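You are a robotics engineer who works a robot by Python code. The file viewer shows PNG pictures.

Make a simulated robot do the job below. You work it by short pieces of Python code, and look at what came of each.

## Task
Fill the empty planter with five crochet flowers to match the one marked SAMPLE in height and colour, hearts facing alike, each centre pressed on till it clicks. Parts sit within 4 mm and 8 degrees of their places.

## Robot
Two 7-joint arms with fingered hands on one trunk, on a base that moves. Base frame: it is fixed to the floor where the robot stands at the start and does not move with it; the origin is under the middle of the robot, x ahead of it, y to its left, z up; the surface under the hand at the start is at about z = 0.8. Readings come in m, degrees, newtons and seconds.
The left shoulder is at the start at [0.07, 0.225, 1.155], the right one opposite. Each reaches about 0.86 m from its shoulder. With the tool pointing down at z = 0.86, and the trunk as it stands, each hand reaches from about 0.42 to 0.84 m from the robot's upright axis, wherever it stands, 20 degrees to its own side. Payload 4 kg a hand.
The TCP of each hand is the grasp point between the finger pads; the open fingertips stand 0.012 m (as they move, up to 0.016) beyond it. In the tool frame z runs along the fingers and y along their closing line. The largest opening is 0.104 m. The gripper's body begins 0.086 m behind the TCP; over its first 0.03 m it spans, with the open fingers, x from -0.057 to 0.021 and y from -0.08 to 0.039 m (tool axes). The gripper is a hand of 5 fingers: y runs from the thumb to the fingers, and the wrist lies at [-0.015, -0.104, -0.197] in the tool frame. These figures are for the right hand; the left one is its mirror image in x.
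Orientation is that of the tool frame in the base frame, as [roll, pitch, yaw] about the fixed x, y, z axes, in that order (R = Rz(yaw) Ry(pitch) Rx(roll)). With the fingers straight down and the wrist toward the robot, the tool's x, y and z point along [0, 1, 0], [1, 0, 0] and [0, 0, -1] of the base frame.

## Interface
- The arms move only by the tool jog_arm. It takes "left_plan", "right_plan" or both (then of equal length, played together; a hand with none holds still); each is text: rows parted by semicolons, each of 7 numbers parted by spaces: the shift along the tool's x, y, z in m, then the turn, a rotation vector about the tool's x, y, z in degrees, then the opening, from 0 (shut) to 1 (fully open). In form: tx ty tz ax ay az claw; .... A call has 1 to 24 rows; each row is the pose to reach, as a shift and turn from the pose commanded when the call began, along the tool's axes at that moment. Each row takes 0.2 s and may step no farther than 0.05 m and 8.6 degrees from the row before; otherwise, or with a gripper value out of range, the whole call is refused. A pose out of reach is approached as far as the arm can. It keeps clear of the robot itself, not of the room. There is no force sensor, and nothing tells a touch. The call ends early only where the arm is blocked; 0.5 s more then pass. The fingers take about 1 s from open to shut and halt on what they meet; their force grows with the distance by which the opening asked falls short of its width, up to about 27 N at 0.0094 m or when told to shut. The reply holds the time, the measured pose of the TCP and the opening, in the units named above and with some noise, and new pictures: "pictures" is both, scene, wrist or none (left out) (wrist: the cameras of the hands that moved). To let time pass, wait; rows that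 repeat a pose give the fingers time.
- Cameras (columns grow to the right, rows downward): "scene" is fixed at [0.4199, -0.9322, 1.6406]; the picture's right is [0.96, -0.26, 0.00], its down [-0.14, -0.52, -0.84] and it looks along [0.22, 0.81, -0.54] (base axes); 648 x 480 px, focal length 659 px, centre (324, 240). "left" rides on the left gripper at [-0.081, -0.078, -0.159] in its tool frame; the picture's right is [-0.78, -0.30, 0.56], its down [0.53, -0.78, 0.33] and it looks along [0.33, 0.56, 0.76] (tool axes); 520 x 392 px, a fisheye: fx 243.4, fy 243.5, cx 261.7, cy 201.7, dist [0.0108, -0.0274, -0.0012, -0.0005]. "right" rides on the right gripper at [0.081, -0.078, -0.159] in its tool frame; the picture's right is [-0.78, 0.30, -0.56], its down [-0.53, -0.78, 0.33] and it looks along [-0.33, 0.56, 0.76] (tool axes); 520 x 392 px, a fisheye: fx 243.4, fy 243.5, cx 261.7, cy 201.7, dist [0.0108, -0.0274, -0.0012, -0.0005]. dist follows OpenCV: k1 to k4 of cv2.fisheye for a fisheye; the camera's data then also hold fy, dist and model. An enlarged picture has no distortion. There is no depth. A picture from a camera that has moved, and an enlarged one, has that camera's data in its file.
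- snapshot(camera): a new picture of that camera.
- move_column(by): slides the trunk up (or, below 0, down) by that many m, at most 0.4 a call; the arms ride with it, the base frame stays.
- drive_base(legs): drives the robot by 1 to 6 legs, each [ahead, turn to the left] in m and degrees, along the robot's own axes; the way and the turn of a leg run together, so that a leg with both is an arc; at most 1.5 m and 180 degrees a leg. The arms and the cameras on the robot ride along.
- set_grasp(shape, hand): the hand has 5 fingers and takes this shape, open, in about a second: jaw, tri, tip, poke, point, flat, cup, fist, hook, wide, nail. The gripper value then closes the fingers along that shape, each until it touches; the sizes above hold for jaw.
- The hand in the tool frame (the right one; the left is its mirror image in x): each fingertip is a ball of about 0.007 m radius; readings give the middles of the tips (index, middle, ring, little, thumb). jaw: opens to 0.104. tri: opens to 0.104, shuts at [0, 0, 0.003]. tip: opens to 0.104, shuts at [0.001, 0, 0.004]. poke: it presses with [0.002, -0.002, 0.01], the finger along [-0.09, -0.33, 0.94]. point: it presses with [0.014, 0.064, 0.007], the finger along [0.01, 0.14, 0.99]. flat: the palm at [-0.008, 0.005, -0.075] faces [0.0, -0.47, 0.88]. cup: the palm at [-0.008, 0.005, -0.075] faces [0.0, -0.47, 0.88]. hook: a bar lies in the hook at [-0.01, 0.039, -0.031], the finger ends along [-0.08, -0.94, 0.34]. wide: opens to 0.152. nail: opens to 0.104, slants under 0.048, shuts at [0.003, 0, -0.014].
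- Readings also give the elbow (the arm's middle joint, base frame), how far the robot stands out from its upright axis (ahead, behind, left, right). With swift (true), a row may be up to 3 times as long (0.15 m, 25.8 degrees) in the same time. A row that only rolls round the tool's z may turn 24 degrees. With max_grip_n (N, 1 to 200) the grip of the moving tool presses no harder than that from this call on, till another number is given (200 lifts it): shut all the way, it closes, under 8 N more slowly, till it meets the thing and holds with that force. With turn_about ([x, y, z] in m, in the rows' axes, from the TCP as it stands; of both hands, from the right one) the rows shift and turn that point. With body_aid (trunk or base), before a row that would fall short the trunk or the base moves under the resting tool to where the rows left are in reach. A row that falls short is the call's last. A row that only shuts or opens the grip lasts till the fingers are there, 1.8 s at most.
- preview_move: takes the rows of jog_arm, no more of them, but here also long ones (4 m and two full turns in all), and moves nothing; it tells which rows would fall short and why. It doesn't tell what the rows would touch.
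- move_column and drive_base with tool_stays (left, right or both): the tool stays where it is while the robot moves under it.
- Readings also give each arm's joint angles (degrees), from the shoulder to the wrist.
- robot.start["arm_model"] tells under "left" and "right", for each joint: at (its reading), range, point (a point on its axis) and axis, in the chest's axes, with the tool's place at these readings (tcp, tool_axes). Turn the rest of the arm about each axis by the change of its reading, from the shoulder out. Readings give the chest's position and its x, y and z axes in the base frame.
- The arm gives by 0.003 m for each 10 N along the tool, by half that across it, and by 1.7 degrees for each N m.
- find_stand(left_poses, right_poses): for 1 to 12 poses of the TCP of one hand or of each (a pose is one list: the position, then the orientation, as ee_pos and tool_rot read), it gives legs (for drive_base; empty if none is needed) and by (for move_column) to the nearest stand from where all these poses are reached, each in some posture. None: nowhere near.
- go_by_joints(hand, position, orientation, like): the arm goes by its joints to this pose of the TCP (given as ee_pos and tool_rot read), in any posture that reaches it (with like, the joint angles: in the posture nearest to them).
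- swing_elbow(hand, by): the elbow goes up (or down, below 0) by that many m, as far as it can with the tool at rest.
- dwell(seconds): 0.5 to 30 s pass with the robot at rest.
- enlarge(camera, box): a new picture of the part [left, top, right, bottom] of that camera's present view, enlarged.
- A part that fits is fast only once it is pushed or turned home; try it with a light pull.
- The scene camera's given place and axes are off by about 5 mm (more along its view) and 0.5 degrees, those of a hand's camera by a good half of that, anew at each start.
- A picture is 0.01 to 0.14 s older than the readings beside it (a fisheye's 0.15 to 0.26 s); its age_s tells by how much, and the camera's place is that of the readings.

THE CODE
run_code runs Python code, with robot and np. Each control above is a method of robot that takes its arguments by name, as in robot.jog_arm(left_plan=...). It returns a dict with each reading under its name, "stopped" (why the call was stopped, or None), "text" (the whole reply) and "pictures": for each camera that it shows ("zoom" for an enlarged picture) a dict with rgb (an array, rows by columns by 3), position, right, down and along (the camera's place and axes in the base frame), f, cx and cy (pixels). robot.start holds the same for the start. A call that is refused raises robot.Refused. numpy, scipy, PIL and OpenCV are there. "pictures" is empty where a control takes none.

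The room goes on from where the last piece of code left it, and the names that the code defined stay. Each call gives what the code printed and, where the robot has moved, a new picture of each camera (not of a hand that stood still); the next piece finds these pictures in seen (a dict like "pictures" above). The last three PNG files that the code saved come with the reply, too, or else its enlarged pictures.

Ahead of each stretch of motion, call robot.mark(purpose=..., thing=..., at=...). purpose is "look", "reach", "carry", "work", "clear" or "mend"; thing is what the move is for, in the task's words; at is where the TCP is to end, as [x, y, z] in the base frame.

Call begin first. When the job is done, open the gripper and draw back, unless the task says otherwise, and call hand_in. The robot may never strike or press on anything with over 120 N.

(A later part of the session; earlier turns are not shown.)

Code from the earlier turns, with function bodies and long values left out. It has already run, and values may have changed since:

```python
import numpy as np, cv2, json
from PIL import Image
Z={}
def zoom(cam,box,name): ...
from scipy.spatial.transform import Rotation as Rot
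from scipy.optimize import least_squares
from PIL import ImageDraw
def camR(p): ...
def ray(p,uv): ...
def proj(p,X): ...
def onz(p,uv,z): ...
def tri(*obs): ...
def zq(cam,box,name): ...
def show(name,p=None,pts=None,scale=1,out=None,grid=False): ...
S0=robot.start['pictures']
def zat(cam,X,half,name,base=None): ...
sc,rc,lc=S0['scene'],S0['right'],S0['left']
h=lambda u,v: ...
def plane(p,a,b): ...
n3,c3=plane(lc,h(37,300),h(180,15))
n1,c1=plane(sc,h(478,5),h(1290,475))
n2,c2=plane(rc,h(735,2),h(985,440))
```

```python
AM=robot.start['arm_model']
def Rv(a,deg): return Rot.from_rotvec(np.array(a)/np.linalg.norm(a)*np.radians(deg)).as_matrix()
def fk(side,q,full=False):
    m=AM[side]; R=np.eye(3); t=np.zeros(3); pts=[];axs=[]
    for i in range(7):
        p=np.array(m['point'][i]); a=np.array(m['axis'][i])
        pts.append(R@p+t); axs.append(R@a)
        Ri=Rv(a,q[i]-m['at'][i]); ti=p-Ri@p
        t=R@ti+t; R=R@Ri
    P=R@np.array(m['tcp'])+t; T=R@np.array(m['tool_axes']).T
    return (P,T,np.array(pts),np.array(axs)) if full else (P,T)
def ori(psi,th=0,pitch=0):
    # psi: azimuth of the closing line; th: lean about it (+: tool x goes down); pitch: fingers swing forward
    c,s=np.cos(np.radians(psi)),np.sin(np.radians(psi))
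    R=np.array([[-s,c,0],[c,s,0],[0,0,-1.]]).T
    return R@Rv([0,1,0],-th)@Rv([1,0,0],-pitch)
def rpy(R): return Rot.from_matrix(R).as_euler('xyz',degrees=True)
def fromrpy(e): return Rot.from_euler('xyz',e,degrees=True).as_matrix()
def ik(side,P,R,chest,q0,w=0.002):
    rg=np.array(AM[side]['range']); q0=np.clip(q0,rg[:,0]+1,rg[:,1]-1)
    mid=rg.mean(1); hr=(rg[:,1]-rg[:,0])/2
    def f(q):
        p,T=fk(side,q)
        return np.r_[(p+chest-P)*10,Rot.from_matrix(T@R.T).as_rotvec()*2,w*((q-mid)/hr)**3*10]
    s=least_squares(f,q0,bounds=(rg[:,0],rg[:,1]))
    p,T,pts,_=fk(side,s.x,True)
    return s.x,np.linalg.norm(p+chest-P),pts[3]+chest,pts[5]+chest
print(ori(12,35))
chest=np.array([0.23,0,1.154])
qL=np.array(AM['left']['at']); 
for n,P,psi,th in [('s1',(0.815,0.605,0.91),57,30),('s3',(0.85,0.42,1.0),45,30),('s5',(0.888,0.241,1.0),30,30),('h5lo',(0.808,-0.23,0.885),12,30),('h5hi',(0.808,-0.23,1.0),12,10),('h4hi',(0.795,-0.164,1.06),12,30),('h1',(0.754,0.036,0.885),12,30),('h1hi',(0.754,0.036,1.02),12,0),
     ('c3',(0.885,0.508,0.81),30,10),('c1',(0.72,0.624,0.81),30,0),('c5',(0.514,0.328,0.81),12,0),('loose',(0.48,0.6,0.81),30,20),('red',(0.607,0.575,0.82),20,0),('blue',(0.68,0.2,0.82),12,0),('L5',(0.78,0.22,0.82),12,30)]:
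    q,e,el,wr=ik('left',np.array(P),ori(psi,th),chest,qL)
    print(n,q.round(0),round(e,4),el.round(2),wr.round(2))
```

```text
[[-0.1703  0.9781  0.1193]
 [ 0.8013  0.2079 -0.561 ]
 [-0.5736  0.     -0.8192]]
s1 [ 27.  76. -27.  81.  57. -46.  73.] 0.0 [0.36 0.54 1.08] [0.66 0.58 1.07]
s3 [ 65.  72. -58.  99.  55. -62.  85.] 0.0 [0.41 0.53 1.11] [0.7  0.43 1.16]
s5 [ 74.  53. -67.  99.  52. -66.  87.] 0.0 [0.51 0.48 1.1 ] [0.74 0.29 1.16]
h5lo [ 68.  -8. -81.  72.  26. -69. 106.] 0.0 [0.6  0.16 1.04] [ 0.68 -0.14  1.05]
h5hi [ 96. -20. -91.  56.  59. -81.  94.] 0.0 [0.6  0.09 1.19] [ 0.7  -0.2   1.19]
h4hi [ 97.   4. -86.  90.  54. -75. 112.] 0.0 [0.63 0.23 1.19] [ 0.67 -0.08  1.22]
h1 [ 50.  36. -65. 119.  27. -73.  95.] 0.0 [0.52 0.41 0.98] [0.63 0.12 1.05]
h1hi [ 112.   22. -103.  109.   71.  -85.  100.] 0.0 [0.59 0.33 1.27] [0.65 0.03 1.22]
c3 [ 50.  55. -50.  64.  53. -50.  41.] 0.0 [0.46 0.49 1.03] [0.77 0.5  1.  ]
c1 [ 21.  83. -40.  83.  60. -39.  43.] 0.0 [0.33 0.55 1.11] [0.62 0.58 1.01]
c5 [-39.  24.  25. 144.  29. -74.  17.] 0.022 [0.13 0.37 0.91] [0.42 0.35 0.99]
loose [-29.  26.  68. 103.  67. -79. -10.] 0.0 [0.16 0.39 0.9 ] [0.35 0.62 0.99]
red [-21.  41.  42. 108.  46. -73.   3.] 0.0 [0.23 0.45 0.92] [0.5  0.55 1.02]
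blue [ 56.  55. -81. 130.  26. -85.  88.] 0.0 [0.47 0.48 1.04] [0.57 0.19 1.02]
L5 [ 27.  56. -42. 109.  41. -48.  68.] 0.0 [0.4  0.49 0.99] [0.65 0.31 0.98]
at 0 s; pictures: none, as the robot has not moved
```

```python
tasks=[('s1',(0.815,0.605,0.91),50,25),('s3',(0.85,0.42,1.0),45,25),('s5',(0.888,0.241,1.0),30,25),('h5lo',(0.808,-0.23,0.885),12,25),('h5hi',(0.808,-0.23,1.0),12,10),('h4hi',(0.795,-0.164,1.06),12,25),('h1',(0.754,0.036,0.885),12,25),
     ('c3',(0.885,0.508,0.81),40,20),('c1',(0.72,0.624,0.81),30,10),('c5',(0.514,0.328,0.81),0,15),('loose',(0.48,0.6,0.81),30,20),('red',(0.607,0.575,0.82),20,10),('blue',(0.68,0.2,0.82),12,10)]
for bx in(0.15,0.17,0.19,0.21):
    sh=np.array([bx+0.07,0.225,1.155])
    print(bx,[(n,round(float(np.linalg.norm(np.array(P)+ori(a,b)@[0.015,-0.104,-0.197]-sh)),3)) for n,P,a,b in tasks])
for e in(2,20,40,144):
    q=qL.copy(); q[3]=e; p,T,pts,_=fk('left',q,True); print(e,np.linalg.norm(pts[5]-pts[1]))
# right-hand parking pose
RCoff=np.array([0.081,-0.078,-0.159]); Rr0=fromrpy(robot.start['right_tool_rot']); RCrot=Rr0.T@camR(rc)
def fakecam(P,R,off,rot,base):
    p=dict(base); p['position']=P+R@off; C=R@rot; p['right'],p['down'],p['along']=C.T; return p
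pl=np.array([[0.754,0.036,0.856],[0.808,-0.23,0.856],[0.754,0.036,1.03],[0.795,-0.164,1.06],[0.808,-0.23,0.98],[0.767,-0.03,1.06]])
chest=np.array([0.18,0,1.154]); qR=np.array(AM['right']['at'])
res=[]
for psi in range(-30,91,10):
  for th in range(-60,61,10):
    for pit in range(0,61,10):
      R=ori(psi,th,pit)
      for C in([0.47,-0.22,1.05],[0.5,-0.25,1.05],[0.47,-0.22,1.12]):
        P=np.array(C)-R@RCoff
        uv=proj(fakecam(P,R,RCoff,RCrot,rc),pl)
        if uv[:,0].min()>45 and uv[:,0].max()<255 and uv[:,1].min()>25 and uv[:,1].max()<290 and np.hypot(uv[:,0]-262,uv[:,1]-202).max()<235:
            res.append((np.degrees(Rot.from_matrix(R@Rr0.T).magnitude()),psi,th,pit,C,P))
res.sort(key=lambda r:r[0])
for r in res[:12]:
    q,e,el,wr=ik('right',r[5],ori(*r[1:4]),chest,qR)
    print(round(r[0]),r[1:5],r[5].round(3),q.round(0),round(e,3),el.round(2),wr.round(2))
```

```text
0.15 [('s1', 0.586), ('s3', 0.524), ('s5', 0.532), ('h5lo', 0.61), ('h5hi', 0.642), ('h4hi', 0.558), ('h1', 0.439), ('c3', 0.624), ('c1', 0.569), ('c5', 0.299), ('loose', 0.446), ('red', 0.474), ('blue', 0.377)]
0.17 [('s1', 0.57), ('s3', 0.505), ('s5', 0.512), ('h5lo', 0.595), ('h5hi', 0.627), ('h4hi', 0.542), ('h1', 0.42), ('c3', 0.607), ('c1', 0.556), ('c5', 0.287), ('loose', 0.441), ('red', 0.463), ('blue', 0.358)]
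0.19 [('s1', 0.555), ('s3', 0.487), ('s5', 0.492), ('h5lo', 0.581), ('h5hi', 0.613), ('h4hi', 0.526), ('h1', 0.402), ('c3', 0.59), ('c1', 0.543), ('c5', 0.276), ('loose', 0.436), ('red', 0.452), ('blue', 0.34)]
0.21 [('s1', 0.54), ('s3', 0.469), ('s5', 0.472), ('h5lo', 0.566), ('h5hi', 0.599), ('h4hi', 0.51), ('h1', 0.383), ('c3', 0.573), ('c1', 0.53), ('c5', 0.265), ('loose', 0.432), ('red', 0.442), ('blue', 0.322)]
2 0.6406361724569797
20 0.6372686814966635
40 0.6151583077527025
144 0.23659621600576294
32 (10, 0, 30, [0.47, -0.22, 1.12]) [ 0.629 -0.274  1.021] [  68.   95.  -72.  144. -148.   41. -113.] 0.01 [ 0.24 -0.56  1.16] [ 0.46 -0.33  1.14]
32 (10, -10, 30, [0.47, -0.22, 1.12]) [ 0.626 -0.256  1.009] [  73.   95.  -82.  144. -154.   36. -101.] 0.009 [ 0.24 -0.56  1.16] [ 0.46 -0.33  1.12]
34 (10, 10, 30, [0.47, -0.22, 1.12]) [ 0.632 -0.29   1.037] [  61.   95.  -59.  144. -144.   47. -124.] 0.012 [ 0.25 -0.56  1.17] [ 0.46 -0.33  1.16]
36 (0, -20, 30, [0.47, -0.22, 1.12]) [ 0.617 -0.262  1.   ] [  82.   97.  -95.  144. -164.   36.  -83.] 0.018 [ 0.23 -0.56  1.15] [ 0.45 -0.34  1.1 ]
39 (20, 10, 30, [0.47, -0.22, 1.12]) [ 0.641 -0.261  1.037] [  52.   92.  -52.  144. -144.   41. -128.] 0.003 [ 0.26 -0.56  1.16] [ 0.47 -0.32  1.16]
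39 (-10, -30, 20, [0.47, -0.22, 1.12]) [ 0.594 -0.251  0.973] [  75.   97.  -92.  144. -158.   36.  -75.] 0.024 [ 0.23 -0.56  1.16] [ 0.45 -0.34  1.09]
41 (10, 0, 40, [0.47, -0.22, 1.05]) [ 0.644 -0.272  0.978] [ 135.  105. -147.  143. -164.   34. -117.] 0.017 [ 0.21 -0.55  1.09] [ 0.45 -0.35  1.09]
41 (10, 0, 40, [0.47, -0.22, 1.12]) [ 0.644 -0.272  1.048] [  98.   96. -103.  144. -164.   37. -104.] 0.012 [ 0.24 -0.56  1.15] [ 0.46 -0.34  1.13]
41 (10, -10, 40, [0.47, -0.22, 1.05]) [ 0.641 -0.258  0.965] [ 132.  105. -147.  142. -164.   30. -108.] 0.021 [ 0.21 -0.55  1.09] [ 0.45 -0.35  1.08]
41 (10, -10, 40, [0.47, -0.22, 1.12]) [ 0.641 -0.258  1.035] [ 139.  100. -146.  144. -164.   36. -102.] 0.01 [ 0.23 -0.55  1.11] [ 0.45 -0.34  1.12]
42 (0, -30, 30, [0.47, -0.22, 1.12]) [ 0.617 -0.241  0.994] [ 132.  100. -147.  144. -164.   35.  -82.] 0.016 [ 0.22 -0.55  1.11] [ 0.45 -0.34  1.09]
43 (20, 20, 30, [0.47, -0.22, 1.12]) [ 0.646 -0.273  1.055] [  43.   91.  -38.  144. -141.   47. -138.] 0.005 [ 0.27 -0.56  1.16] [ 0.47 -0.32  1.17]
at 0 s; pictures: none, as the robot has not moved
```

```python
chest=np.array([0.19,0,1.154])
res=[]
for psi in range(-30,91,10):
  for th in range(-60,61,10):
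    for pit in range(0,61,10):
      R=ori(psi,th,pit)
      for C in([0.43,-0.33,1.05],[0.45,-0.35,1.02],[0.43,-0.30,1.02]):
        P=np.array(C)-R@RCoff
        uv=proj(fakecam(P,R,RCoff,RCrot,rc),pl)
        if uv[:,0].min()>80 and uv[:,0].max()<250 and uv[:,1].min()>45 and uv[:,1].max()<280 and np.hypot(uv[:,0]-262,uv[:,1]-202).max()<190:
            res.append((np.degrees(Rot.from_matrix(R@Rr0.T).magnitude()),psi,th,pit,C,P,uv))
res.sort(key=lambda r:r[0])
for r in res[:14]:
    q,e,el,wr=ik('right',r[5],ori(*r[1:4]),chest,qR)
    print(round(r[0]),r[1:5],r[5].round(3),q.round(0),round(e,3),el.round(2),wr.round(2),r[6][:4].round(0).tolist())
```

```text
49 (20, -30, 40, [0.43, -0.33, 1.05]) [ 0.594 -0.307  0.947] [  26.  108.  -72.  133.  -93.  -33. -163.] 0.0 [ 0.23 -0.55  1.23] [ 0.42 -0.43  1.01] [[107.0, 199.0], [237.0, 220.0], [105.0, 111.0], [210.0, 98.0]]
53 (30, 10, 40, [0.43, -0.33, 1.05]) [ 0.616 -0.329  0.993] [  80.  111. -100.  135. -141.   -4. -152.] 0.0 [ 0.16 -0.54  1.17] [ 0.44 -0.43  1.08] [[108.0, 125.0], [190.0, 230.0], [166.0, 58.0], [250.0, 119.0]]
54 (20, -20, 50, [0.43, -0.3, 1.02]) [ 0.613 -0.299  0.952] [ 120.  119. -147.  133. -109.   -8. -172.] 0.004 [ 0.14 -0.52  1.06] [ 0.42 -0.41  0.99] [[81.0, 205.0], [216.0, 246.0], [97.0, 110.0], [208.0, 116.0]]
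54 (20, -40, 40, [0.45, -0.35, 1.02]) [ 0.608 -0.31   0.913] [  19.  100.  -68.  124. -100.  -36. -149.] 0.0 [ 0.25 -0.55  1.19] [ 0.44 -0.44  0.97] [[108.0, 207.0], [241.0, 205.0], [91.0, 120.0], [191.0, 84.0]]
56 (30, -10, 50, [0.43, -0.33, 1.05]) [ 0.615 -0.307  0.994] [ -66.   64.   47.  132. -164.  -11. -119.] 0.002 [ 0.15 -0.53  1.09] [ 0.44 -0.43  1.03] [[97.0, 201.0], [213.0, 270.0], [127.0, 119.0], [227.0, 145.0]]
56 (30, -10, 50, [0.45, -0.35, 1.02]) [ 0.635 -0.327  0.964] [  55.  102.  -91.  124. -114.  -31. -163.] 0.0 [ 0.22 -0.55  1.18] [ 0.46 -0.46  1.01] [[89.0, 183.0], [205.0, 252.0], [121.0, 99.0], [221.0, 121.0]]
56 (30, -20, 50, [0.45, -0.35, 1.02]) [ 0.63  -0.317  0.952] [  39.  100.  -80.  123. -110.  -35. -158.] 0.0 [ 0.24 -0.55  1.19] [ 0.46 -0.45  0.99] [[98.0, 203.0], [224.0, 250.0], [114.0, 114.0], [217.0, 118.0]]
56 (20, -30, 50, [0.43, -0.33, 1.05]) [ 0.608 -0.317  0.973] [   7.  109.  -59.  133.  -86.  -50. -167.] 0.0 [ 0.26 -0.54  1.25] [ 0.42 -0.43  1.01] [[85.0, 237.0], [216.0, 255.0], [81.0, 147.0], [185.0, 133.0]]
56 (20, -30, 50, [0.43, -0.3, 1.02]) [ 0.608 -0.287  0.943] [ 110.  110. -147.  132.  -98.  -22. -172.] 0.003 [ 0.17 -0.54  1.1 ] [ 0.42 -0.4   0.97] [[93.0, 225.0], [234.0, 242.0], [93.0, 130.0], [204.0, 115.0]]
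57 (30, 20, 40, [0.43, -0.33, 1.05]) [ 0.621 -0.336  1.01 ] [  83.  112.  -99.  137. -146.   -0. -154.] 0.0 [ 0.15 -0.54  1.16] [ 0.43 -0.43  1.09] [[107.0, 104.0], [170.0, 222.0], [176.0, 47.0], [247.0, 122.0]]
58 (30, 0, 50, [0.43, -0.33, 1.05]) [ 0.619 -0.314  1.008] [  91.  111. -113.  133. -131.  -14. -156.] 0.0 [ 0.16 -0.54  1.14] [ 0.44 -0.44  1.05] [[89.0, 182.0], [191.0, 270.0], [132.0, 105.0], [226.0, 149.0]]
58 (30, 0, 50, [0.45, -0.35, 1.02]) [ 0.639 -0.334  0.978] [ -66.   68.   46.  125. -159.  -14. -132.] 0.0 [ 0.17 -0.54  1.1 ] [ 0.46 -0.46  1.02] [[84.0, 162.0], [186.0, 251.0], [130.0, 84.0], [224.0, 124.0]]
58 (30, -30, 50, [0.45, -0.35, 1.02]) [ 0.623 -0.306  0.943] [  27.   99.  -72.  122. -108.  -39. -151.] 0.0 [ 0.25 -0.55  1.19] [ 0.45 -0.45  0.98] [[110.0, 220.0], [241.0, 245.0], [110.0, 131.0], [213.0, 116.0]]
61 (20, -40, 50, [0.43, -0.33, 1.05]) [ 0.603 -0.304  0.965] [   7.  106.  -60.  133.  -87.  -50. -160.] 0.0 [ 0.26 -0.55  1.23] [ 0.41 -0.42  0.99] [[103.0, 256.0], [235.0, 251.0], [84.0, 169.0], [184.0, 136.0]]
at 0 s; pictures: none, as the robot has not moved
```

```python
from scipy.interpolate import PchipInterpolator
from scipy.spatial.transform import Slerp
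CMD={s:[np.array(robot.start[s+'_ee_pos'],float),fromrpy(robot.start[s+'_tool_rot']),1.0] for s in('left','right')}
CMD['left'][0]=np.array([0.374,0.3925,1.0577]); CMD['left'][1]=ori(0); CMD['right'][0]=np.array([0.5668,0.003,1.1328]); CMD['right'][1]=ori(0)
LOG=[]
def path(side,wps,n=None,vmax=0.042,wmax=7.5,ease=True):
    """wps: list of (P,R,claw) (None = keep). Smooth path through them -> list of poses"""
    P0,R0,g0=CMD[side]; Ps=[P0];Rs=[R0];gs=[g0]
    for P,R,g in wps:
        Ps.append(Ps[-1] if P is None else np.array(P,float)); Rs.append(Rs[-1] if R is None else R); gs.append(gs[-1] if g is None else g)
    d=[max(np.linalg.norm(Ps[i+1]-Ps[i])/vmax,np.degrees(Rot.from_matrix(Rs[i+1]@Rs[i].T).magnitude())/wmax,0.3) for i in range(len(wps))]
    t=np.r_[0,np.cumsum(d)]
    fP=PchipInterpolator(t,np.array(Ps)); fR=Slerp(t,Rot.from_matrix(np.array(Rs)))
    m=n or max(1,int(np.ceil(t[-1]*(1.15 if ease else 1))))
    while True:
        s=np.arange(1,m+1)/m
        if ease and m>2: s=0.65*s+0.35*(0.5-0.5*np.cos(np.pi*s))
        tt=np.clip(s*t[-1],0,t[-1]); out=[(fP(a),fR(a).as_matrix(),float(np.interp(a,t,gs))) for a in tt]
        pr=[(P0,R0,g0)]+out
        ok=all(np.linalg.norm(pr[i+1][0]-pr[i][0])<0.0495 and np.degrees(Rot.from_matrix(pr[i+1][1]@pr[i][1].T).magnitude())<8.4 for i in range(m))
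        if ok or n: return out
        m+=1
def rows(side,poses):
    P0,R0,_=CMD[side]; o=[]
    for P,R,g in poses:
        t=R0.T@(P-P0); a=np.degrees(Rot.from_matrix(R0.T@R).as_rotvec())
        o.append('%.5f %.5f %.5f %.3f %.3f %.3f %.4f'%(*t,*a,g))
    return '; '.join(o)
def report(r,side):
    P=np.array(r[side+'_ee_pos']); R=fromrpy(r[side+'_tool_rot'])
    print(side,'t=%.1f'%r['time'],'pos',P,'err mm',((P-CMD[side][0])*1000).round(1),'rot err',np.degrees(Rot.from_matrix(R@CMD[side][1].T).as_rotvec()).round(2),'gap',r[side+'_finger_gap'],'elbow',r[side+'_elbow'],'q',r[side+'_joint angles'],'stopped',r['stopped'])
def play(left=None,right=None,quiet=False,**kw):
    global LAST
    n=len(left or right)
    k=int(np.ceil(n/24)); sz=int(np.ceil(n/k))
    for i in range(0,n,sz):
        a={}
        if left: a['left_plan']=rows('left',left[i:i+sz])
        if right: a['right_plan']=rows('right',right[i:i+sz])
        r=robot.jog_arm(**a,**kw); LAST=r
        for s,ps in(('left',left),('right',right)):
            if ps:
                CMD[s]=[np.array(x) if j<2 else x for j,x in enumerate(ps[i:i+sz][-1])]
                LOG.append((s,CMD[s][0].copy(),CMD[s][1].copy(),np.array(r[s+'_ee_pos']),fromrpy(r[s+'_tool_rot'])))
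                if not quiet or r['stopped']: report(r,s)
        if r['stopped']: print(r['text']); raise RuntimeError('stopped')
    return r
for psi,th,pit,C in[(30,0,35,[0.44,-0.37,1.08]),(25,0,30,[0.44,-0.37,1.10]),(25,-10,35,[0.44,-0.37,1.08]),(20,0,30,[0.44,-0.37,1.10])]:
    R=ori(psi,th,pit); P=np.array(C)-R@RCoff
    print(psi,th,pit,P,proj(fakecam(P,R,RCoff,RCrot,rc),pl).round(0).tolist())
    ps=path('right',[(P-[0.19,0,0],R,1.0)])
    print(len(ps),robot.preview_move(right_plan=rows('right',ps))['text'])
```

```text
30 0 35 [ 0.6148 -0.3626  0.9945] [[107.0, 128.0], [196.0, 213.0], [148.0, 56.0], [234.0, 98.0], [235.0, 161.0], [179.0, 58.0]]
12 every row is in reach
right fingertips at the last pose, as now bent (base frame): [[0.465, -0.332, 1.025], [0.474, -0.346, 1.025], [0.481, -0.362, 1.029], [0.478, -0.381, 1.043], [0.384, -0.386, 0.959]]
25 0 30 [ 0.6075 -0.3813  1.0013] [[98.0, 111.0], [187.0, 192.0], [137.0, 38.0], [223.0, 78.0], [225.0, 140.0], [167.0, 39.0]]
12 every row is in reach
right fingertips at the last pose, as now bent (base frame): [[0.462, -0.353, 1.028], [0.471, -0.368, 1.028], [0.476, -0.384, 1.031], [0.472, -0.403, 1.046], [0.372, -0.402, 0.97]]
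25 -10 35 [ 0.608  -0.3633  0.9817] [[97.0, 145.0], [200.0, 210.0], [123.0, 67.0], [217.0, 90.0], [230.0, 151.0], [154.0, 62.0]]
12 every row is in reach
right fingertips at the last pose, as now bent (base frame): [[0.463, -0.341, 1.013], [0.471, -0.356, 1.01], [0.476, -0.373, 1.01], [0.472, -0.394, 1.022], [0.373, -0.377, 0.947]]
20 0 30 [ 0.6059 -0.3958  1.0013] [[81.0, 105.0], [172.0, 181.0], [118.0, 30.0], [205.0, 66.0], [208.0, 128.0], [149.0, 29.0]]
13 every row is in reach
right fingertips at the last pose, as now bent (base frame): [[0.463, -0.372, 1.028], [0.47, -0.387, 1.028], [0.474, -0.404, 1.031], [0.468, -0.422, 1.046], [0.369, -0.412, 0.97]]
at 0 s; pictures: scene
```

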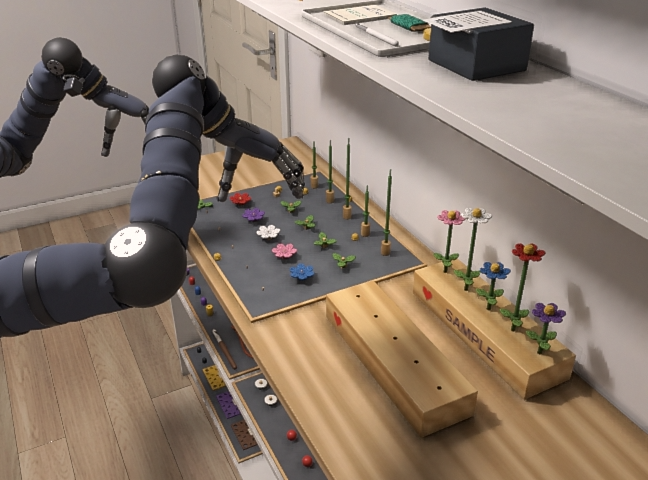

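```python
LM={'h1':(0.754,0.036,0.857),'h2':(0.7675,-0.031,0.857),'h3':(0.782,-0.097,0.857),'h4':(0.795,-0.164,0.857),'h5':(0.808,-0.2316,0.857),
 'c1':(0.7215,0.624,0.805),'c2':(0.7845,0.583,0.805),'c3':(0.885,0.508,0.806),'c4':(0.8405,0.3197,0.808),'c5':(0.5136,0.3284,0.805),
 's1':(0.815,0.605,0.934),'s2':(0.832,0.512,0.977),'s3':(0.85,0.42,1.018),'s4':(0.87,0.333,0.935),'s5':(0.888,0.241,1.018),
 'kp':(0.9528,0.069,0.9935),'kw':(0.967,0.001,1.034),'kb':(0.981,-0.066,0.954),'kr':(0.995,-0.133,1.035),'kv':(1.009,-0.2,0.954)}
for i,uv in enumerate([(65,131),(107,191),(155,256),(207,327),(264,405)]): LM['p%d'%(i+1)]=tuple(onz(Z['z_mat'],uv,0.803))
LM['e1']=tuple(tri((Z['z3'],(147,137)),(Z['z5'],(123,400)),(Z['z6'],(475,87)))[0]); LM['e2']=tuple(tri((Z['z3'],(401,66)),(Z['z5'],(180,246)),(Z['z6'],(361,65)))[0])
LM={k:np.array(v) for k,v in LM.items()}
print({k:v for k,v in LM.items() if k[0] in'pe'})
def zoomat(cam,base,X,half=None):
    u,v=proj(base,X); H,W=base['rgb'].shape[:2]
    hy=half or (40 if cam=='scene' else 30); hx=hy*(1.35 if cam=='scene' else 1)
    if not(3<u<W-3 and 3<v<H-3): return None
    if cam!='scene' and np.hypot(u-262,v-202)>250: return None
    b=[max(0,u-hx),max(0,v-hy),min(W,u+hx),min(H,v+hy)]
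    return robot.enlarge(camera=cam,box=[int(round(x)) for x in b])['pictures']['zoom']
VIEWS=[]
def take(cam,names,tool=None):
    base=robot.snapshot(camera=cam)['pictures'][cam]
    V={'cam':cam,'base':base,'z':{},'obs':{},'cmd':None if cam=='scene' else [np.copy(x) for x in CMD[cam]]}
    for n in names:
        z=zoomat(cam,base,LM[n])
        if z is not None: V['z'][n]=z
    VIEWS.append(V); return V
import time; t0=time.time()
V0s=take('scene',LM); V0r=take('right',LM); V0l=take('left',LM)
print(time.time()-t0,[len(V['z']) for V in VIEWS])
def sheet(V,out,names=None,r=45,cols=9,pts=None,sc=110):
    names=[n for n in (names or V['z']) if n in V['z']]
    im=Image.new('RGB',(cols*sc,int(np.ceil(len(names)/cols))*sc))
    for i,n in enumerate(names):
        z=V['z'][n]; c=V['obs'][n] if n in V['obs'] else proj(z,LM[n])
        x0,y0=int(c[0])-r,int(c[1])-r
        t=Image.fromarray(z['rgb']).crop((x0,y0,x0+2*r,y0+2*r)).resize((sc,sc),Image.BICUBIC); d=ImageDraw.Draw(t); d.text((2,2),n,fill=(255,255,0))
        if n in V['obs']:
            u,v=(c[0]-x0+.5)*sc/(2*r),(c[1]-y0+.5)*sc/(2*r); d.line([(u-4,v),(u+4,v)],fill=(0,255,255)); d.line([(u,v-4),(u,v+4)],fill=(0,255,255))
        im.paste(t,((i%cols)*sc,(i//cols)*sc))
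    im.save(out+'.png')
sheet(V0s,'sh_s',r=55); sheet(V0r,'sh_r',r=55); sheet(V0l,'sh_l',r=55)
```

```text
{'p1': array([0.5149, 0.5335, 0.803 ]), 'p2': array([0.5327, 0.4446, 0.803 ]), 'p3': array([0.5521, 0.3557, 0.803 ]), 'p4': array([0.5711, 0.2669, 0.803 ]), 'p5': array([0.5901, 0.1781, 0.803 ]), 'e1': array([0.7043, 0.0091, 0.8364]), 'e2': array([0.9017, 0.0379, 0.8364])}
34.19723653793335 [27, 21, 21]
at 0 s; pictures: sh_s.png, sh_r.png, sh_l.png
```

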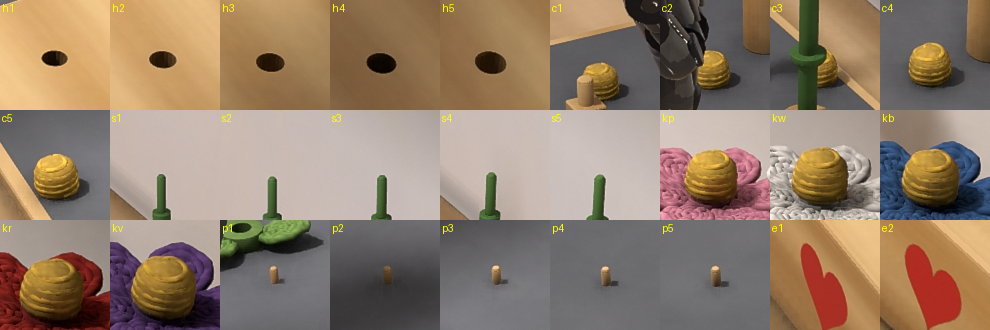

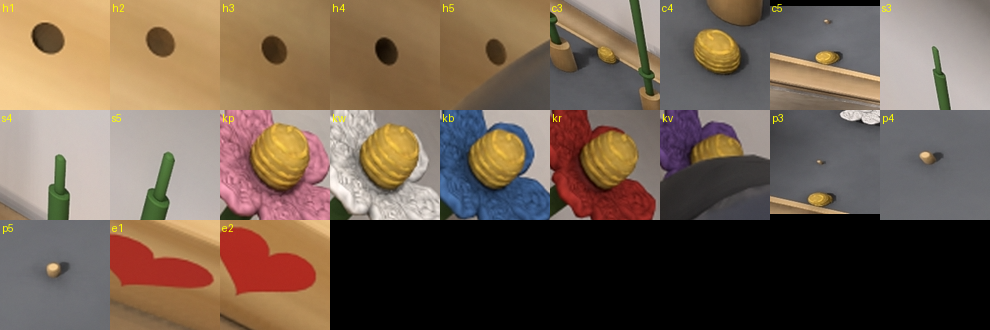

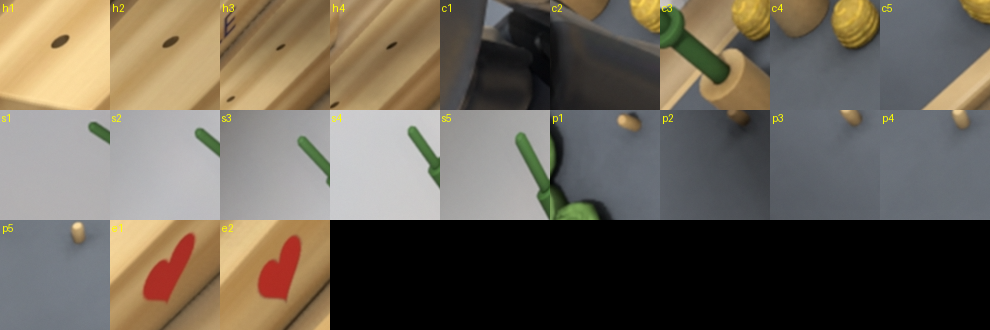

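```python
from scipy import ndimage as ndi
def pxmm(z,X):
    return np.linalg.norm(proj(z,X+camR(z)[:,0]*0.001)-proj(z,X))
def blob(z,kind,X,sr=12,c=None):
    im=z['rgb'].astype(float); R,G,B=im[...,0],im[...,1],im[...,2]; S=R+G+B+1
    c=proj(z,X) if c is None else np.array(c); k=pxmm(z,X)
    yy,xx=np.mgrid[:im.shape[0],:im.shape[1]]; near=np.hypot(xx-c[0],yy-c[1])<k*(sr+12)
    if not near.any(): return None
    if kind=='h':
        bg=ndi.grey_closing(ndi.gaussian_filter(S,1),size=(int(k*14)|1,)*2); sc_=1-S/bg; m=sc_>0.27; amin=8
    elif kind=='p':
        sc_=(R-B)/S; m=sc_>np.median(sc_[near])+0.085; amin=3
    elif kind in'ck':
        sc_=(np.minimum(R,G*1.35)-B)/S; m=(sc_>0.30)&(G>0.55*R)&(G<R); amin=80
        m=ndi.binary_closing(m,iterations=2)
    elif kind=='e':
        m=(R-G)/(R+G+1)>0.38; amin=40
    elif kind=='s':
        m=(G-(R+B)/2)/S>0.075; amin=10
    m=ndi.binary_fill_holes(m); lab,n=ndi.label(m); best=None
    for i in range(1,n+1):
        mm=lab==i
        if mm.sum()<amin*k*k*0.6: continue
        ys,xs=np.nonzero(mm)
        if kind=='s':
            up=proj(z,X+[0,0,0.002])-proj(z,X); up/=np.linalg.norm(up)
            a=xs*up[0]+ys*up[1]; top=np.sort(a)[-3:].mean()+0.5
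            sel=(a<top-1.5*k)&(a>top-5*k); lat=(xs*up[1]-ys*up[0])[sel].mean() if sel.any() else 0
            p=(top-2*k)*up+lat*np.array([up[1],-up[0]])
        else: p=np.array([xs.mean(),ys.mean()])
        d=np.linalg.norm(p-c)
        if d<sr*k and(best is None or d<best[0]): best=(d,p,mm.sum()/k/k)
    return best
def detect(V,skip=(),sr=16):
    for n,z in V['z'].items():
        V['obs'].pop(n,None)
        if n in skip: continue
        b=blob(z,n[0],LM[n],sr)
        if b is not None: V['obs'][n]=b[1]
detect(V0s,skip=('c1','c2','c3')); detect(V0r,skip=('kv','c5')); detect(V0l,skip=('c1','c2','c3'))
sheet(V0s,'sh_s',r=55); sheet(V0r,'sh_r',r=55); sheet(V0l,'sh_l',r=55)
```

```text
at 0 s; pictures: sh_s.png, sh_r.png, sh_l.png
```

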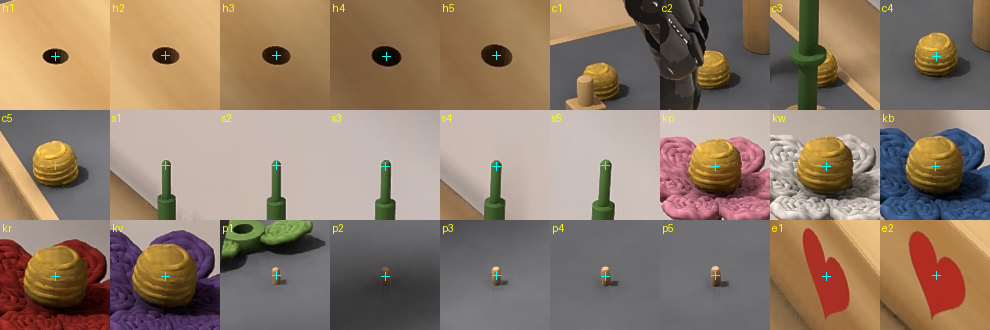

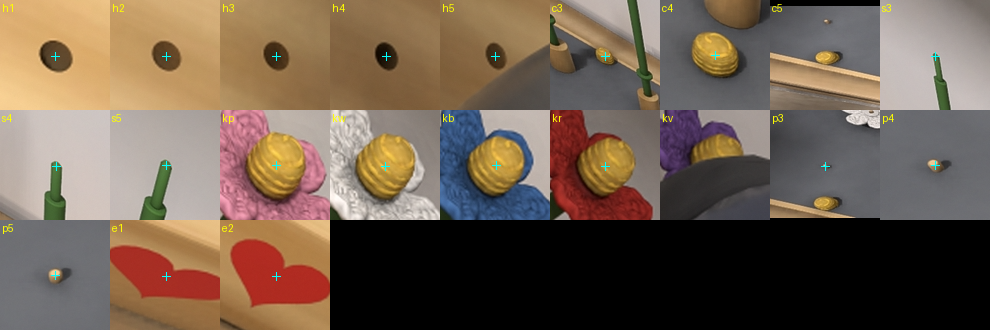

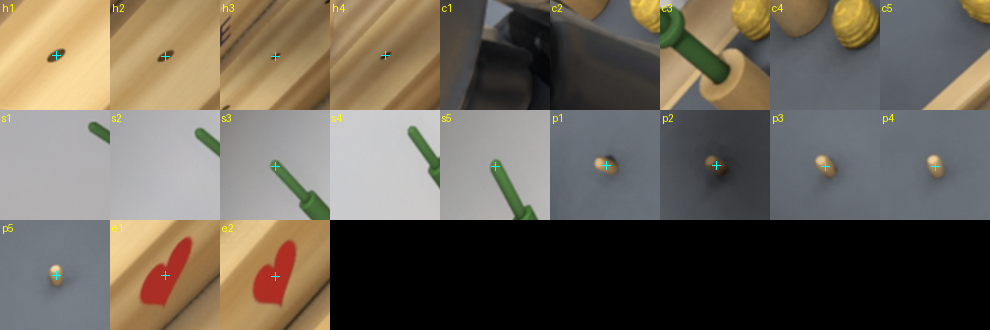

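```python
CAL={c:np.zeros(6) for c in('scene','left','right')}
def adj(p,d):
    R=camR(p); q=dict(p); q['position']=np.array(p['position'])+R@d[:3]; C=R@Rot.from_rotvec(d[3:]).as_matrix(); q['right'],q['down'],q['along']=C.T; return q
def cal(V,z): return adj(z,CAL[V['cam']]+V.get('d',np.zeros(6)))
SIG={'h':0.12,'p':0.25,'c':0.4,'k':0.4,'s':0.3,'e':0.3,'f':0.3,'q':0.2}
def ba(views,verbose=True,extra=None):
    cnt={}
    for V in views:
        for n in V['obs']: cnt[n]=cnt.get(n,0)+1
    names=[n for n in cnt if cnt[n]>1]; hv=[V for V in views if V['cam']!='scene']
    cams=['scene','left','right']
    x0=np.r_[np.concatenate([CAL[c] for c in cams]),np.concatenate([V.get('d',np.zeros(6)) for V in hv]),np.concatenate([LM[n] for n in names])]
    obs=[]
    for V in views:
        R0=camR(V['base']); ns=[n for n in V['obs'] if n in names]
        if not ns: continue
        dirs=np.array([R0.T@ray(V['z'][n],V['obs'][n]+0.5)[1] for n in ns])
        obs.append((V,R0,np.array(V['base']['position']),ns,[names.index(n) for n in ns],dirs,np.array([SIG[n[0]] for n in ns])*1e-3,[id(a) for a in hv].index(id(V)) if V['cam']!='scene' else -1))
    def f(x,det=False):
        C=x[:18].reshape(3,6); D=x[18:18+6*len(hv)].reshape(-1,6); L=x[18+6*len(hv):].reshape(-1,3); out=[];dd=[]
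        for V,R0,o,ns,ix,dirs,sg,j in obs:
            d=C[cams.index(V['cam'])]+(D[j] if j>=0 else 0)
            c=(L[ix]-o-R0@d[:3])@(R0@Rot.from_rotvec(d[3:]).as_matrix())
            e=np.cross(c,dirs); out.append((e/sg[:,None]).ravel()); dd.append(dict(zip(ns,(np.linalg.norm(e,axis=1)*1000).round(2))))
        if det: return dd
        o=np.concatenate(out); o=np.sign(o)*np.sqrt(2*4*(np.sqrt(1+o*o/4)-1))
        pr=[C[0]/np.r_[.004,.004,.008,[np.radians(.4)]*3],C[1]/np.r_[[.0025]*3,[np.radians(.25)]*3],C[2]/np.r_[[.0025]*3,[np.radians(.25)]*3],(D/np.r_[[.0006]*3,[np.radians(.12)]*3]).ravel()]
        ex=[]
        Ld=dict(zip(names,L))
        for grp in(['h1','h2','h3','h4','h5'],['p1','p2','p3','p4','p5'],['s1','s4'],['s3','s5'],['kw','kr'],['kb','kv'],['e1','e2']):
            zs=np.array([Ld[g][2] for g in grp if g in Ld])
            if len(zs)>1: ex.append((zs-zs.mean())/0.00015)
        if extra: ex.append(extra(Ld,C,D))
        return np.concatenate([o]+pr+ex)
    s=least_squares(f,x0,x_scale=0.001,method='lm'); x=s.x
    for i,c in enumerate(cams): CAL[c]=x[6*i:6*i+6]
    for j,V in enumerate(hv): V['d']=x[18+6*j:24+6*j]
    for i,n in enumerate(names): LM[n]=x[18+6*len(hv)+3*i:][:3]
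    cov=np.linalg.inv(s.jac.T@s.jac); sd=np.sqrt(np.diag(cov))
    print('cost',round(s.cost,1),'n',sum(len(o[3]) for o in obs))
    for i,c in enumerate(cams): print(c,(CAL[c][:3]*1000).round(2),np.degrees(CAL[c][3:]).round(3),'sd',(sd[6*i:6*i+3]*1000).round(2))
    if verbose:
        for o,d in zip(obs,f(x,True)): print(o[0]['cam'],'d',(o[0].get('d',np.zeros(6))*[1e3,1e3,1e3,57.3,57.3,57.3]).round(2),'rms %.2f'%np.sqrt(np.mean(np.square(list(d.values())))),{k:float(v) for k,v in d.items() if v>0.45})
def detect(V,skip=(),sr=8):
    for n,z in V['z'].items():
        V['obs'].pop(n,None)
        if n in skip: continue
        b=blob(cal(V,z),n[0],LM[n],sr)
        if b is not None: V['obs'][n]=b[1]
ba(VIEWS)
detect(V0l,skip=('c1','c2','c3'),sr=14); ba(VIEWS)
for k,v in LM.items(): print(k,v)
```

```text
cost 10.3 n 51
scene [ 0.04 -3.88  2.43] [-0.012  0.041  0.067] sd [2.99 2.47 6.27]
left [-2.46  1.3  -2.98] [-0.157 -0.134  0.154] sd [1.88 2.08 1.83]
right [0.08 1.55 5.09] [-0.093  0.242 -0.111] sd [1.85 1.76 1.72]
scene d [0. 0. 0. 0. 0. 0.] rms 0.12 {}
right d [ 0.    0.09  0.29 -0.02  0.06 -0.03] rms 0.13 {}
left d [-0.14  0.07 -0.17 -0.04 -0.03  0.04] rms 0.11 {}
cost 17.7 n 55
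scene [-0.08 -4.59  2.91] [-0.039  0.039  0.095] sd [2.99 2.43 6.26]
left [-1.97  1.58 -2.89] [-0.113 -0.171  0.151] sd [1.88 2.08 1.82]
right [0.29 1.22 5.09] [-0.134  0.222 -0.128] sd [1.85 1.76 1.71]
scene d [0. 0. 0. 0. 0. 0.] rms 0.25 {'c4': 1.07}
right d [ 0.02  0.07  0.29 -0.03  0.05 -0.03] rms 0.13 {}
left d [-0.11  0.09 -0.17 -0.03 -0.04  0.03] rms 0.34 {'c4': 1.25}
h1 [0.7537 0.0351 0.8613]
h2 [ 0.7666 -0.0317  0.8613]
h3 [ 0.7797 -0.0985  0.8613]
h4 [ 0.7927 -0.1654  0.8612]
h5 [ 0.8057 -0.2321  0.8613]
c1 [0.7215 0.624  0.805 ]
c2 [0.7845 0.583  0.805 ]
c3 [0.885 0.508 0.806]
c4 [0.8355 0.3085 0.8137]
c5 [0.5136 0.3284 0.805 ]
s1 [0.815 0.605 0.934]
s2 [0.828  0.4974 0.9798]
s3 [0.8465 0.4093 1.0199]
s4 [0.8653 0.3213 0.9398]
s5 [0.8838 0.2332 1.02  ]
kp [0.9494 0.0645 0.9958]
kw [ 0.9638 -0.002   1.0358]
kb [ 0.9782 -0.0687  0.9556]
kr [ 0.9924 -0.1348  1.0358]
kv [ 1.009 -0.2    0.954]
p1 [0.5159 0.5234 0.8129]
p2 [0.5346 0.4353 0.8128]
p3 [0.5531 0.3475 0.8129]
p4 [0.5717 0.2593 0.8128]
p5 [0.5903 0.1713 0.8128]
e1 [0.7044 0.0091 0.8354]
e2 [0.9008 0.0376 0.8355]
at 0 s; pictures: none, as the robot has not moved
```

```python
robot.mark(purpose='reach',thing='short stem',at=[0.81,0.586,0.915])
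r=robot.set_grasp(shape='tip',hand='left'); print(r['text'])
zq('scene',[40,70,175,170],'t1'); show('t1')
zq('left',[120,110,360,350],'t2'); show('t2')
```

```text
time: 0.9
left_ee_pos: [0.3747, 0.3926, 1.0577]
left_tool_rot: [180.0, 0.0, 90.0]
left_finger_gap: 0.1031
left_shape: tip
left_fingertips: [[-0.0003, 0.0582, 0.0027], [0.0087, -0.002, -0.0433], [0.0243, -0.0082, -0.0498], [0.0354, -0.0107, -0.0558], [0.0004, -0.0582, 0.0025]]
left_joint angles: [7.3, 63.2, 35.3, 133.8, 74.6, -107.6, 26.8]
left_elbow: [0.1027, 0.5259, 1.0205]
right_ee_pos: [0.567, 0.003, 1.1331]
right_tool_rot: [-180.0, 0.0, 90.1]
right_finger_gap: 0.1034
right_shape: jaw
right_fingertips: [[0.0063, 0.058, 0.0027], [-0.0108, 0.0596, 0.0033], [-0.0284, 0.059, -0.0004], [-0.0428, 0.0572, -0.0188], [0.0, -0.0584, 0.0015]]
right_joint angles: [100.7, 15.0, -72.6, 90.3, -115.6, 99.3, -110.8]
right_elbow: [0.392, -0.2916, 1.2213]
trunk travel left (down, up): [-0.65, 0.29]
robot x, y, heading: [0.0034, 0.001, -0.0]
stands out: [0.643, 0.27, 0.602, 0.362]
chest position: [-0.0007, -0.0008, 1.1544]
chest axes: [[1.0, 0.0, -0.0001], [0.0, 1.0, -0.0002], [0.0001, 0.0002, 1.0]]
at 1 s; pictures: scene, t1.png, t2.png
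```

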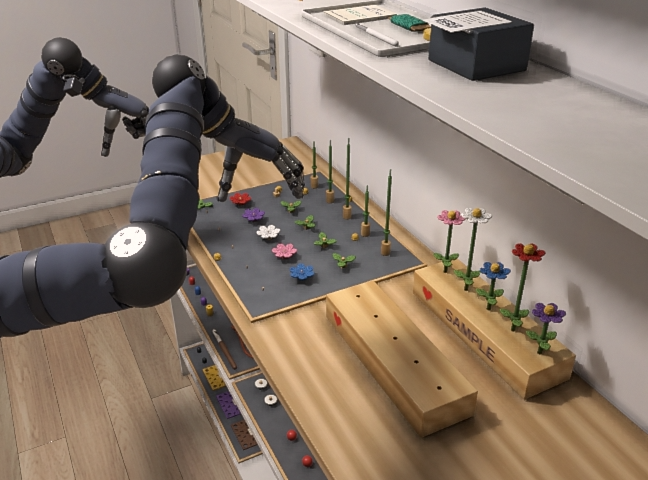

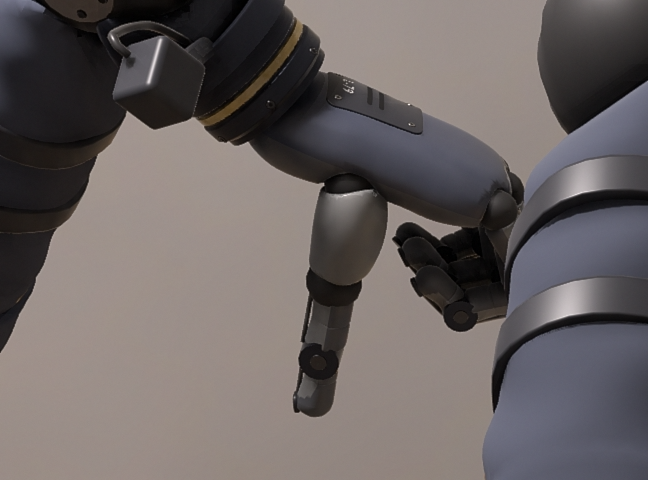

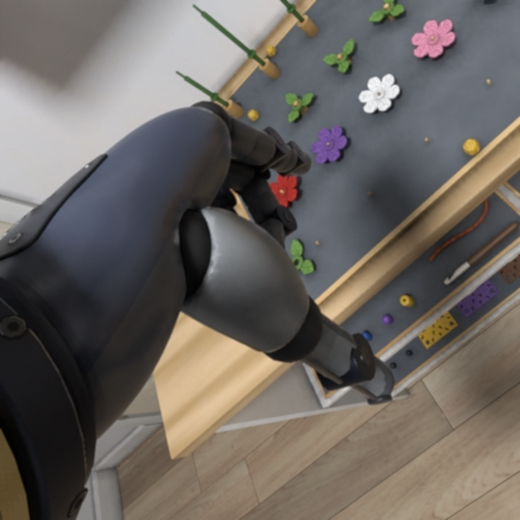

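```python
Rp=ori(25,-10,35); Pp=np.array([0.608,-0.365,0.982])
pr=path('right',[(Pp-[0.19,0,0],Rp,1.0)]); plft=path('left',[([0.43,0.47,1.02],ori(45,25),0.42)],n=len(pr))
print(robot.preview_move(left_plan=rows('left',plft),right_plan=rows('right',pr))['text'])
robot.mark(purpose='reach',thing='short stem',at=[0.62,0.47,1.02])
r=play(left=plft,right=pr); print(r['text'])
```

```text
every row is in reach
left fingertips at the last pose, as now bent (base frame): [[0.471, 0.511, 1.018], [0.408, 0.486, 1.056], [0.393, 0.496, 1.055], [0.383, 0.503, 1.056], [0.388, 0.428, 1.019]]
right fingertips at the last pose, as now bent (base frame): [[0.463, -0.343, 1.014], [0.471, -0.358, 1.01], [0.476, -0.374, 1.011], [0.472, -0.395, 1.022], [0.373, -0.379, 0.947]]
left t=3.9 pos [0.4299 0.4692 1.0204] err mm [-0.1 -0.8  0.4] rot err [-0.13  0.13 -0.08] gap 0.0429 elbow [0.078, 0.4962, 0.9674] q [-2.8, 53.2, 40.4, 126.0, 52.8, -97.7, 57.2] stopped None
right t=3.9 pos [ 0.4184 -0.3649  0.9816] err mm [ 0.4  0.1 -0.4] rot err [ 0.03 -0.31  0.05] gap 0.1037 elbow [0.0075, -0.5309, 1.2638] q [32.7, 115.5, -66.4, 127.1, -120.6, -21.9, -144.4] stopped None
time: 3.9
left_ee_pos: [0.4299, 0.4692, 1.0204]
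left_tool_rot: [-179.8, 25.0, 135.0]
left_finger_gap: 0.0429
left_shape: tip
left_fingertips: [[-0.0001, 0.0286, 0.0042], [0.0085, -0.0037, -0.0476], [0.0255, -0.0075, -0.0543], [0.0371, -0.0081, -0.0604], [0.0008, -0.0289, 0.0028]]
left_joint angles: [-2.8, 53.2, 40.4, 126.0, 52.8, -97.7, 57.2]
left_elbow: [0.078, 0.4962, 0.9674]
right_ee_pos: [0.4184, -0.3649, 0.9816]
right_tool_rot: [144.7, -9.9, 115.1]
right_finger_gap: 0.1037
right_shape: jaw
right_fingertips: [[0.0063, 0.058, 0.0027], [-0.0108, 0.0596, 0.0033], [-0.0284, 0.059, -0.0004], [-0.0428, 0.0572, -0.0188], [0.0, -0.0584, 0.0015]]
right_joint angles: [32.7, 115.5, -66.4, 127.1, -120.6, -21.9, -144.4]
right_elbow: [0.0075, -0.5309, 1.2638]
left joints allow a turn about the tool's z of: [170.0, -60.0]
right joints allow a turn about the tool's z of: [10.0, -90.0]
trunk travel left (down, up): [-0.65, 0.29]
robot x, y, heading: [0.0034, 0.001, -0.0]
stands out: [0.488, 0.27, 0.569, 0.596]
chest position: [-0.0003, 0.0009, 1.1557]
chest axes: [[1.0, 0.0, 0.0], [0.0, 1.0, 0.0004], [0.0, -0.0004, 1.0]]
at 4 s; pictures: scene, right, left
```

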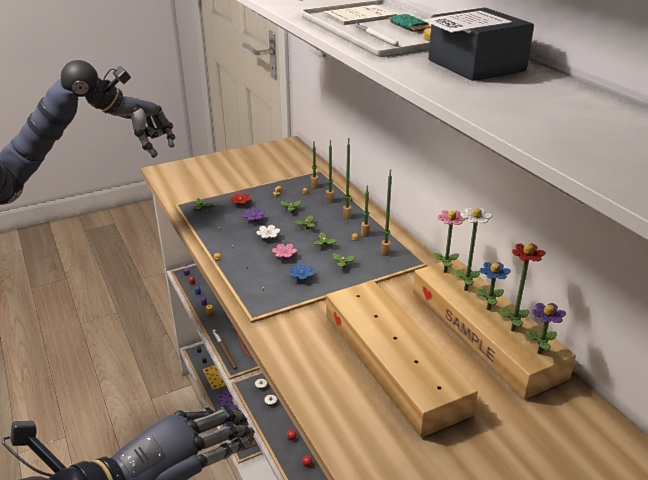

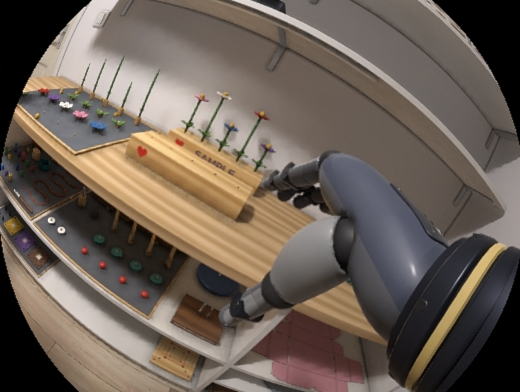

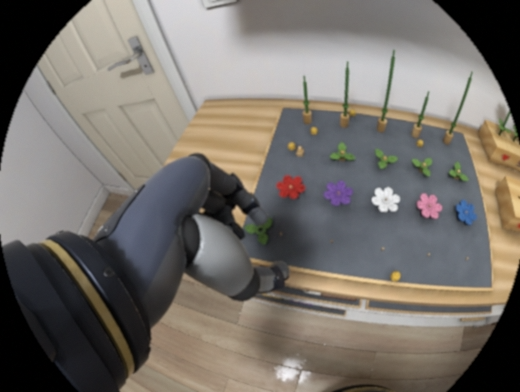

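```python
def zoomat(cam,base,X,half=None,d=None):
    u,v=proj(adj(base,CAL[cam]),X); H,W=base['rgb'].shape[:2]
    hy=half or (40 if cam=='scene' else 30); hx=hy*(1.35 if cam=='scene' else 1)
    if not(3<u<W-3 and 3<v<H-3): return None
    if cam!='scene' and np.hypot(u-262,v-202)>245: return None
    b=[max(0,u-hx),max(0,v-hy),min(W,u+hx),min(H,v+hy)]
    return robot.enlarge(camera=cam,box=[int(round(x)) for x in b])['pictures']['zoom']
for n,uv in(('c1',(320,49)),('c2',(414,57)),('c3',(571,85)),('c5',(102,291))): LM[n]=onz(adj(Z['z_mat'],CAL['scene']),uv,0.8145)
LM['s1']=onz(adj(Z['z_stems'],CAL['scene']),(209,54),0.9398); LM['kv']=LM['kr']+(LM['kr']-LM['kw'])/2+[0,0,-0.08]
V1s=take('scene',['c2']); V1l=take('left',LM); V1r=take('right',LM)
detect(V1s); detect(V1l); detect(V1r); detect(V0l,skip=('c1','c2','c3'),sr=10)
def sheet(V,out,names=None,r=45,cols=9,sc=110):
    names=[n for n in (names or V['z']) if n in V['z']]
    im=Image.new('RGB',(cols*sc,int(np.ceil(len(names)/cols))*sc))
    for i,n in enumerate(names):
        z=V['z'][n]; c=V['obs'][n] if n in V['obs'] else proj(cal(V,z),LM[n])
        x0,y0=int(c[0])-r,int(c[1])-r
        t=Image.fromarray(z['rgb']).crop((x0,y0,x0+2*r,y0+2*r)).resize((sc,sc),Image.BICUBIC); d=ImageDraw.Draw(t); d.text((2,2),n,fill=(255,255,0))
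        if n in V['obs']:
            u,v=(c[0]-x0+.5)*sc/(2*r),(c[1]-y0+.5)*sc/(2*r); d.line([(u-4,v),(u+4,v)],fill=(0,255,255)); d.line([(u,v-4),(u,v+4)],fill=(0,255,255))
        im.paste(t,((i%cols)*sc,(i//cols)*sc))
    im.save(out+'.png')
sheet(V1l,'sh_l',r=55); sheet(V1r,'sh_r',r=55)
ba(VIEWS)
```

```text
cost 79.3 n 99
scene [ 0.85 -5.74 -2.52] [-0.181 -0.011  0.344] sd [1.85 1.52 3.2 ]
left [-2.17  3.87 -1.91] [-0.046 -0.028  0.269] sd [1.05 1.05 1.53]
right [0.44 0.92 4.98] [-0.458  0.193 -0.232] sd [1.58 1.04 1.3 ]
scene d [0. 0. 0. 0. 0. 0.] rms 0.33 {'c4': 0.82, 'c5': 0.93, 'e2': 0.6}
right d [0.21 0.03 0.01 0.   0.04 0.03] rms 0.32 {'c3': 0.9, 'e2': 0.62}
left d [-0.1  -0.06 -0.47 -0.03 -0.03  0.01] rms 0.47 {'c4': 1.15, 'c5': 1.51}
scene d [0. 0. 0. 0. 0. 0.] rms 0.88 {'c2': 0.88}
left d [-0.03  0.29  0.36  0.01  0.03  0.06] rms 0.82 {'c2': 2.23, 'c3': 1.37, 'c4': 0.99, 's4': 0.56}
right d [-0.18  0.02  0.28 -0.11  0.   -0.08] rms 0.43 {'c4': 0.94, 'c5': 0.53, 's1': 0.6, 'kw': 0.5, 'e2': 1.26}
at 4 s; pictures: sh_l.png, sh_r.png
```

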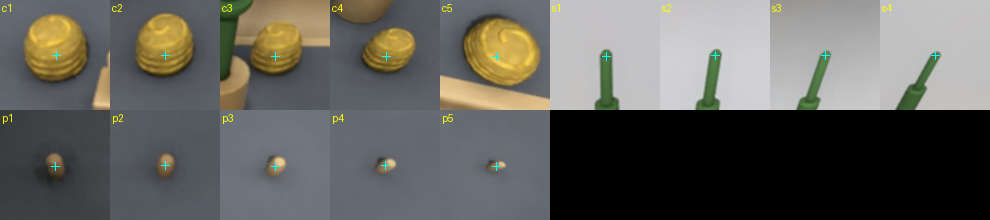

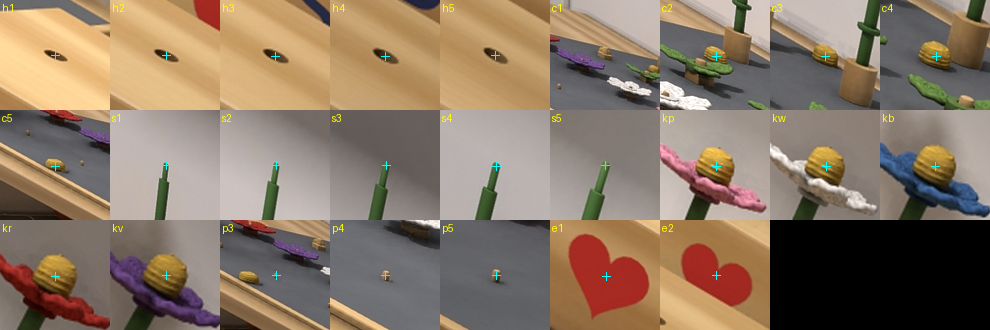

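```python
SIG['c']=2.0
V1r['obs'].pop('e2'); V1r['obs'].pop('c2',None)
ba(VIEWS)
robot.mark(purpose='reach',thing='short stem',at=[0.62,0.47,1.02])
r=robot.drive_base(legs=[[0.19,0]]); print(r['text'])
```

```text
cost 25.5 n 97
scene [-0.66 -2.93 -2.97] [-0.072  0.049  0.182] sd [1.89 1.56 3.21]
left [-1.52  2.88 -3.48] [-0.179 -0.107  0.281] sd [1.07 1.07 1.55]
right [0.3  3.31 5.32] [-0.254  0.244 -0.191] sd [1.59 1.07 1.31]
scene d [0. 0. 0. 0. 0. 0.] rms 0.35 {'c4': 1.1, 'c5': 1.1}
right d [ 0.27  0.04 -0.12  0.03  0.05  0.07] rms 0.37 {'c3': 1.36, 'c4': 0.58}
left d [-0.1   0.03 -0.52 -0.01  0.   -0.03] rms 0.48 {'c4': 1.38, 'c5': 1.4}
scene d [0. 0. 0. 0. 0. 0.] rms 1.79 {'c2': 1.79}
left d [ 0.01  0.14  0.32 -0.03 -0.03  0.09] rms 0.92 {'c2': 1.85, 'c3': 2.14, 'c4': 1.62, 'c5': 0.61}
right d [-0.25  0.15  0.43 -0.09  0.01 -0.11] rms 0.43 {'c3': 0.87, 'c4': 1.38, 'c5': 0.6, 'kw': 0.53}
time: 5.6
left_ee_pos: [0.619, 0.4703, 1.0226]
left_tool_rot: [-180.0, 25.0, 135.1]
left_finger_gap: 0.0449
left_shape: tip
left_fingertips: [[-0.0002, 0.0287, 0.0037], [0.0085, -0.0037, -0.0476], [0.0252, -0.0067, -0.0559], [0.0355, -0.0074, -0.0618], [0.0008, -0.0289, 0.0028]]
left_joint angles: [-2.8, 53.3, 40.4, 126.0, 52.9, -97.7, 57.2]
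left_elbow: [0.2661, 0.496, 0.9669]
right_ee_pos: [0.6083, -0.3663, 0.9822]
right_tool_rot: [144.7, -9.9, 115.1]
right_finger_gap: 0.1037
right_shape: jaw
right_fingertips: [[0.0063, 0.058, 0.0027], [-0.0108, 0.0596, 0.0033], [-0.0284, 0.059, -0.0004], [-0.0428, 0.0572, -0.0188], [0.0, -0.0584, 0.0015]]
right_joint angles: [32.7, 115.4, -66.4, 127.1, -120.7, -21.8, -144.4]
right_elbow: [0.2009, -0.5308, 1.2651]
trunk travel left (down, up): [-0.65, 0.29]
robot x, y, heading: [0.192, -0.0008, -0.0]
stands out: [0.486, 0.27, 0.569, 0.596]
chest position: [0.1889, 0.0001, 1.1553]
chest axes: [[1.0, -0.0001, 0.0024], [0.0001, 1.0, 0.0], [-0.0024, 0.0, 1.0]]
at 6 s; pictures: scene, right, left
```

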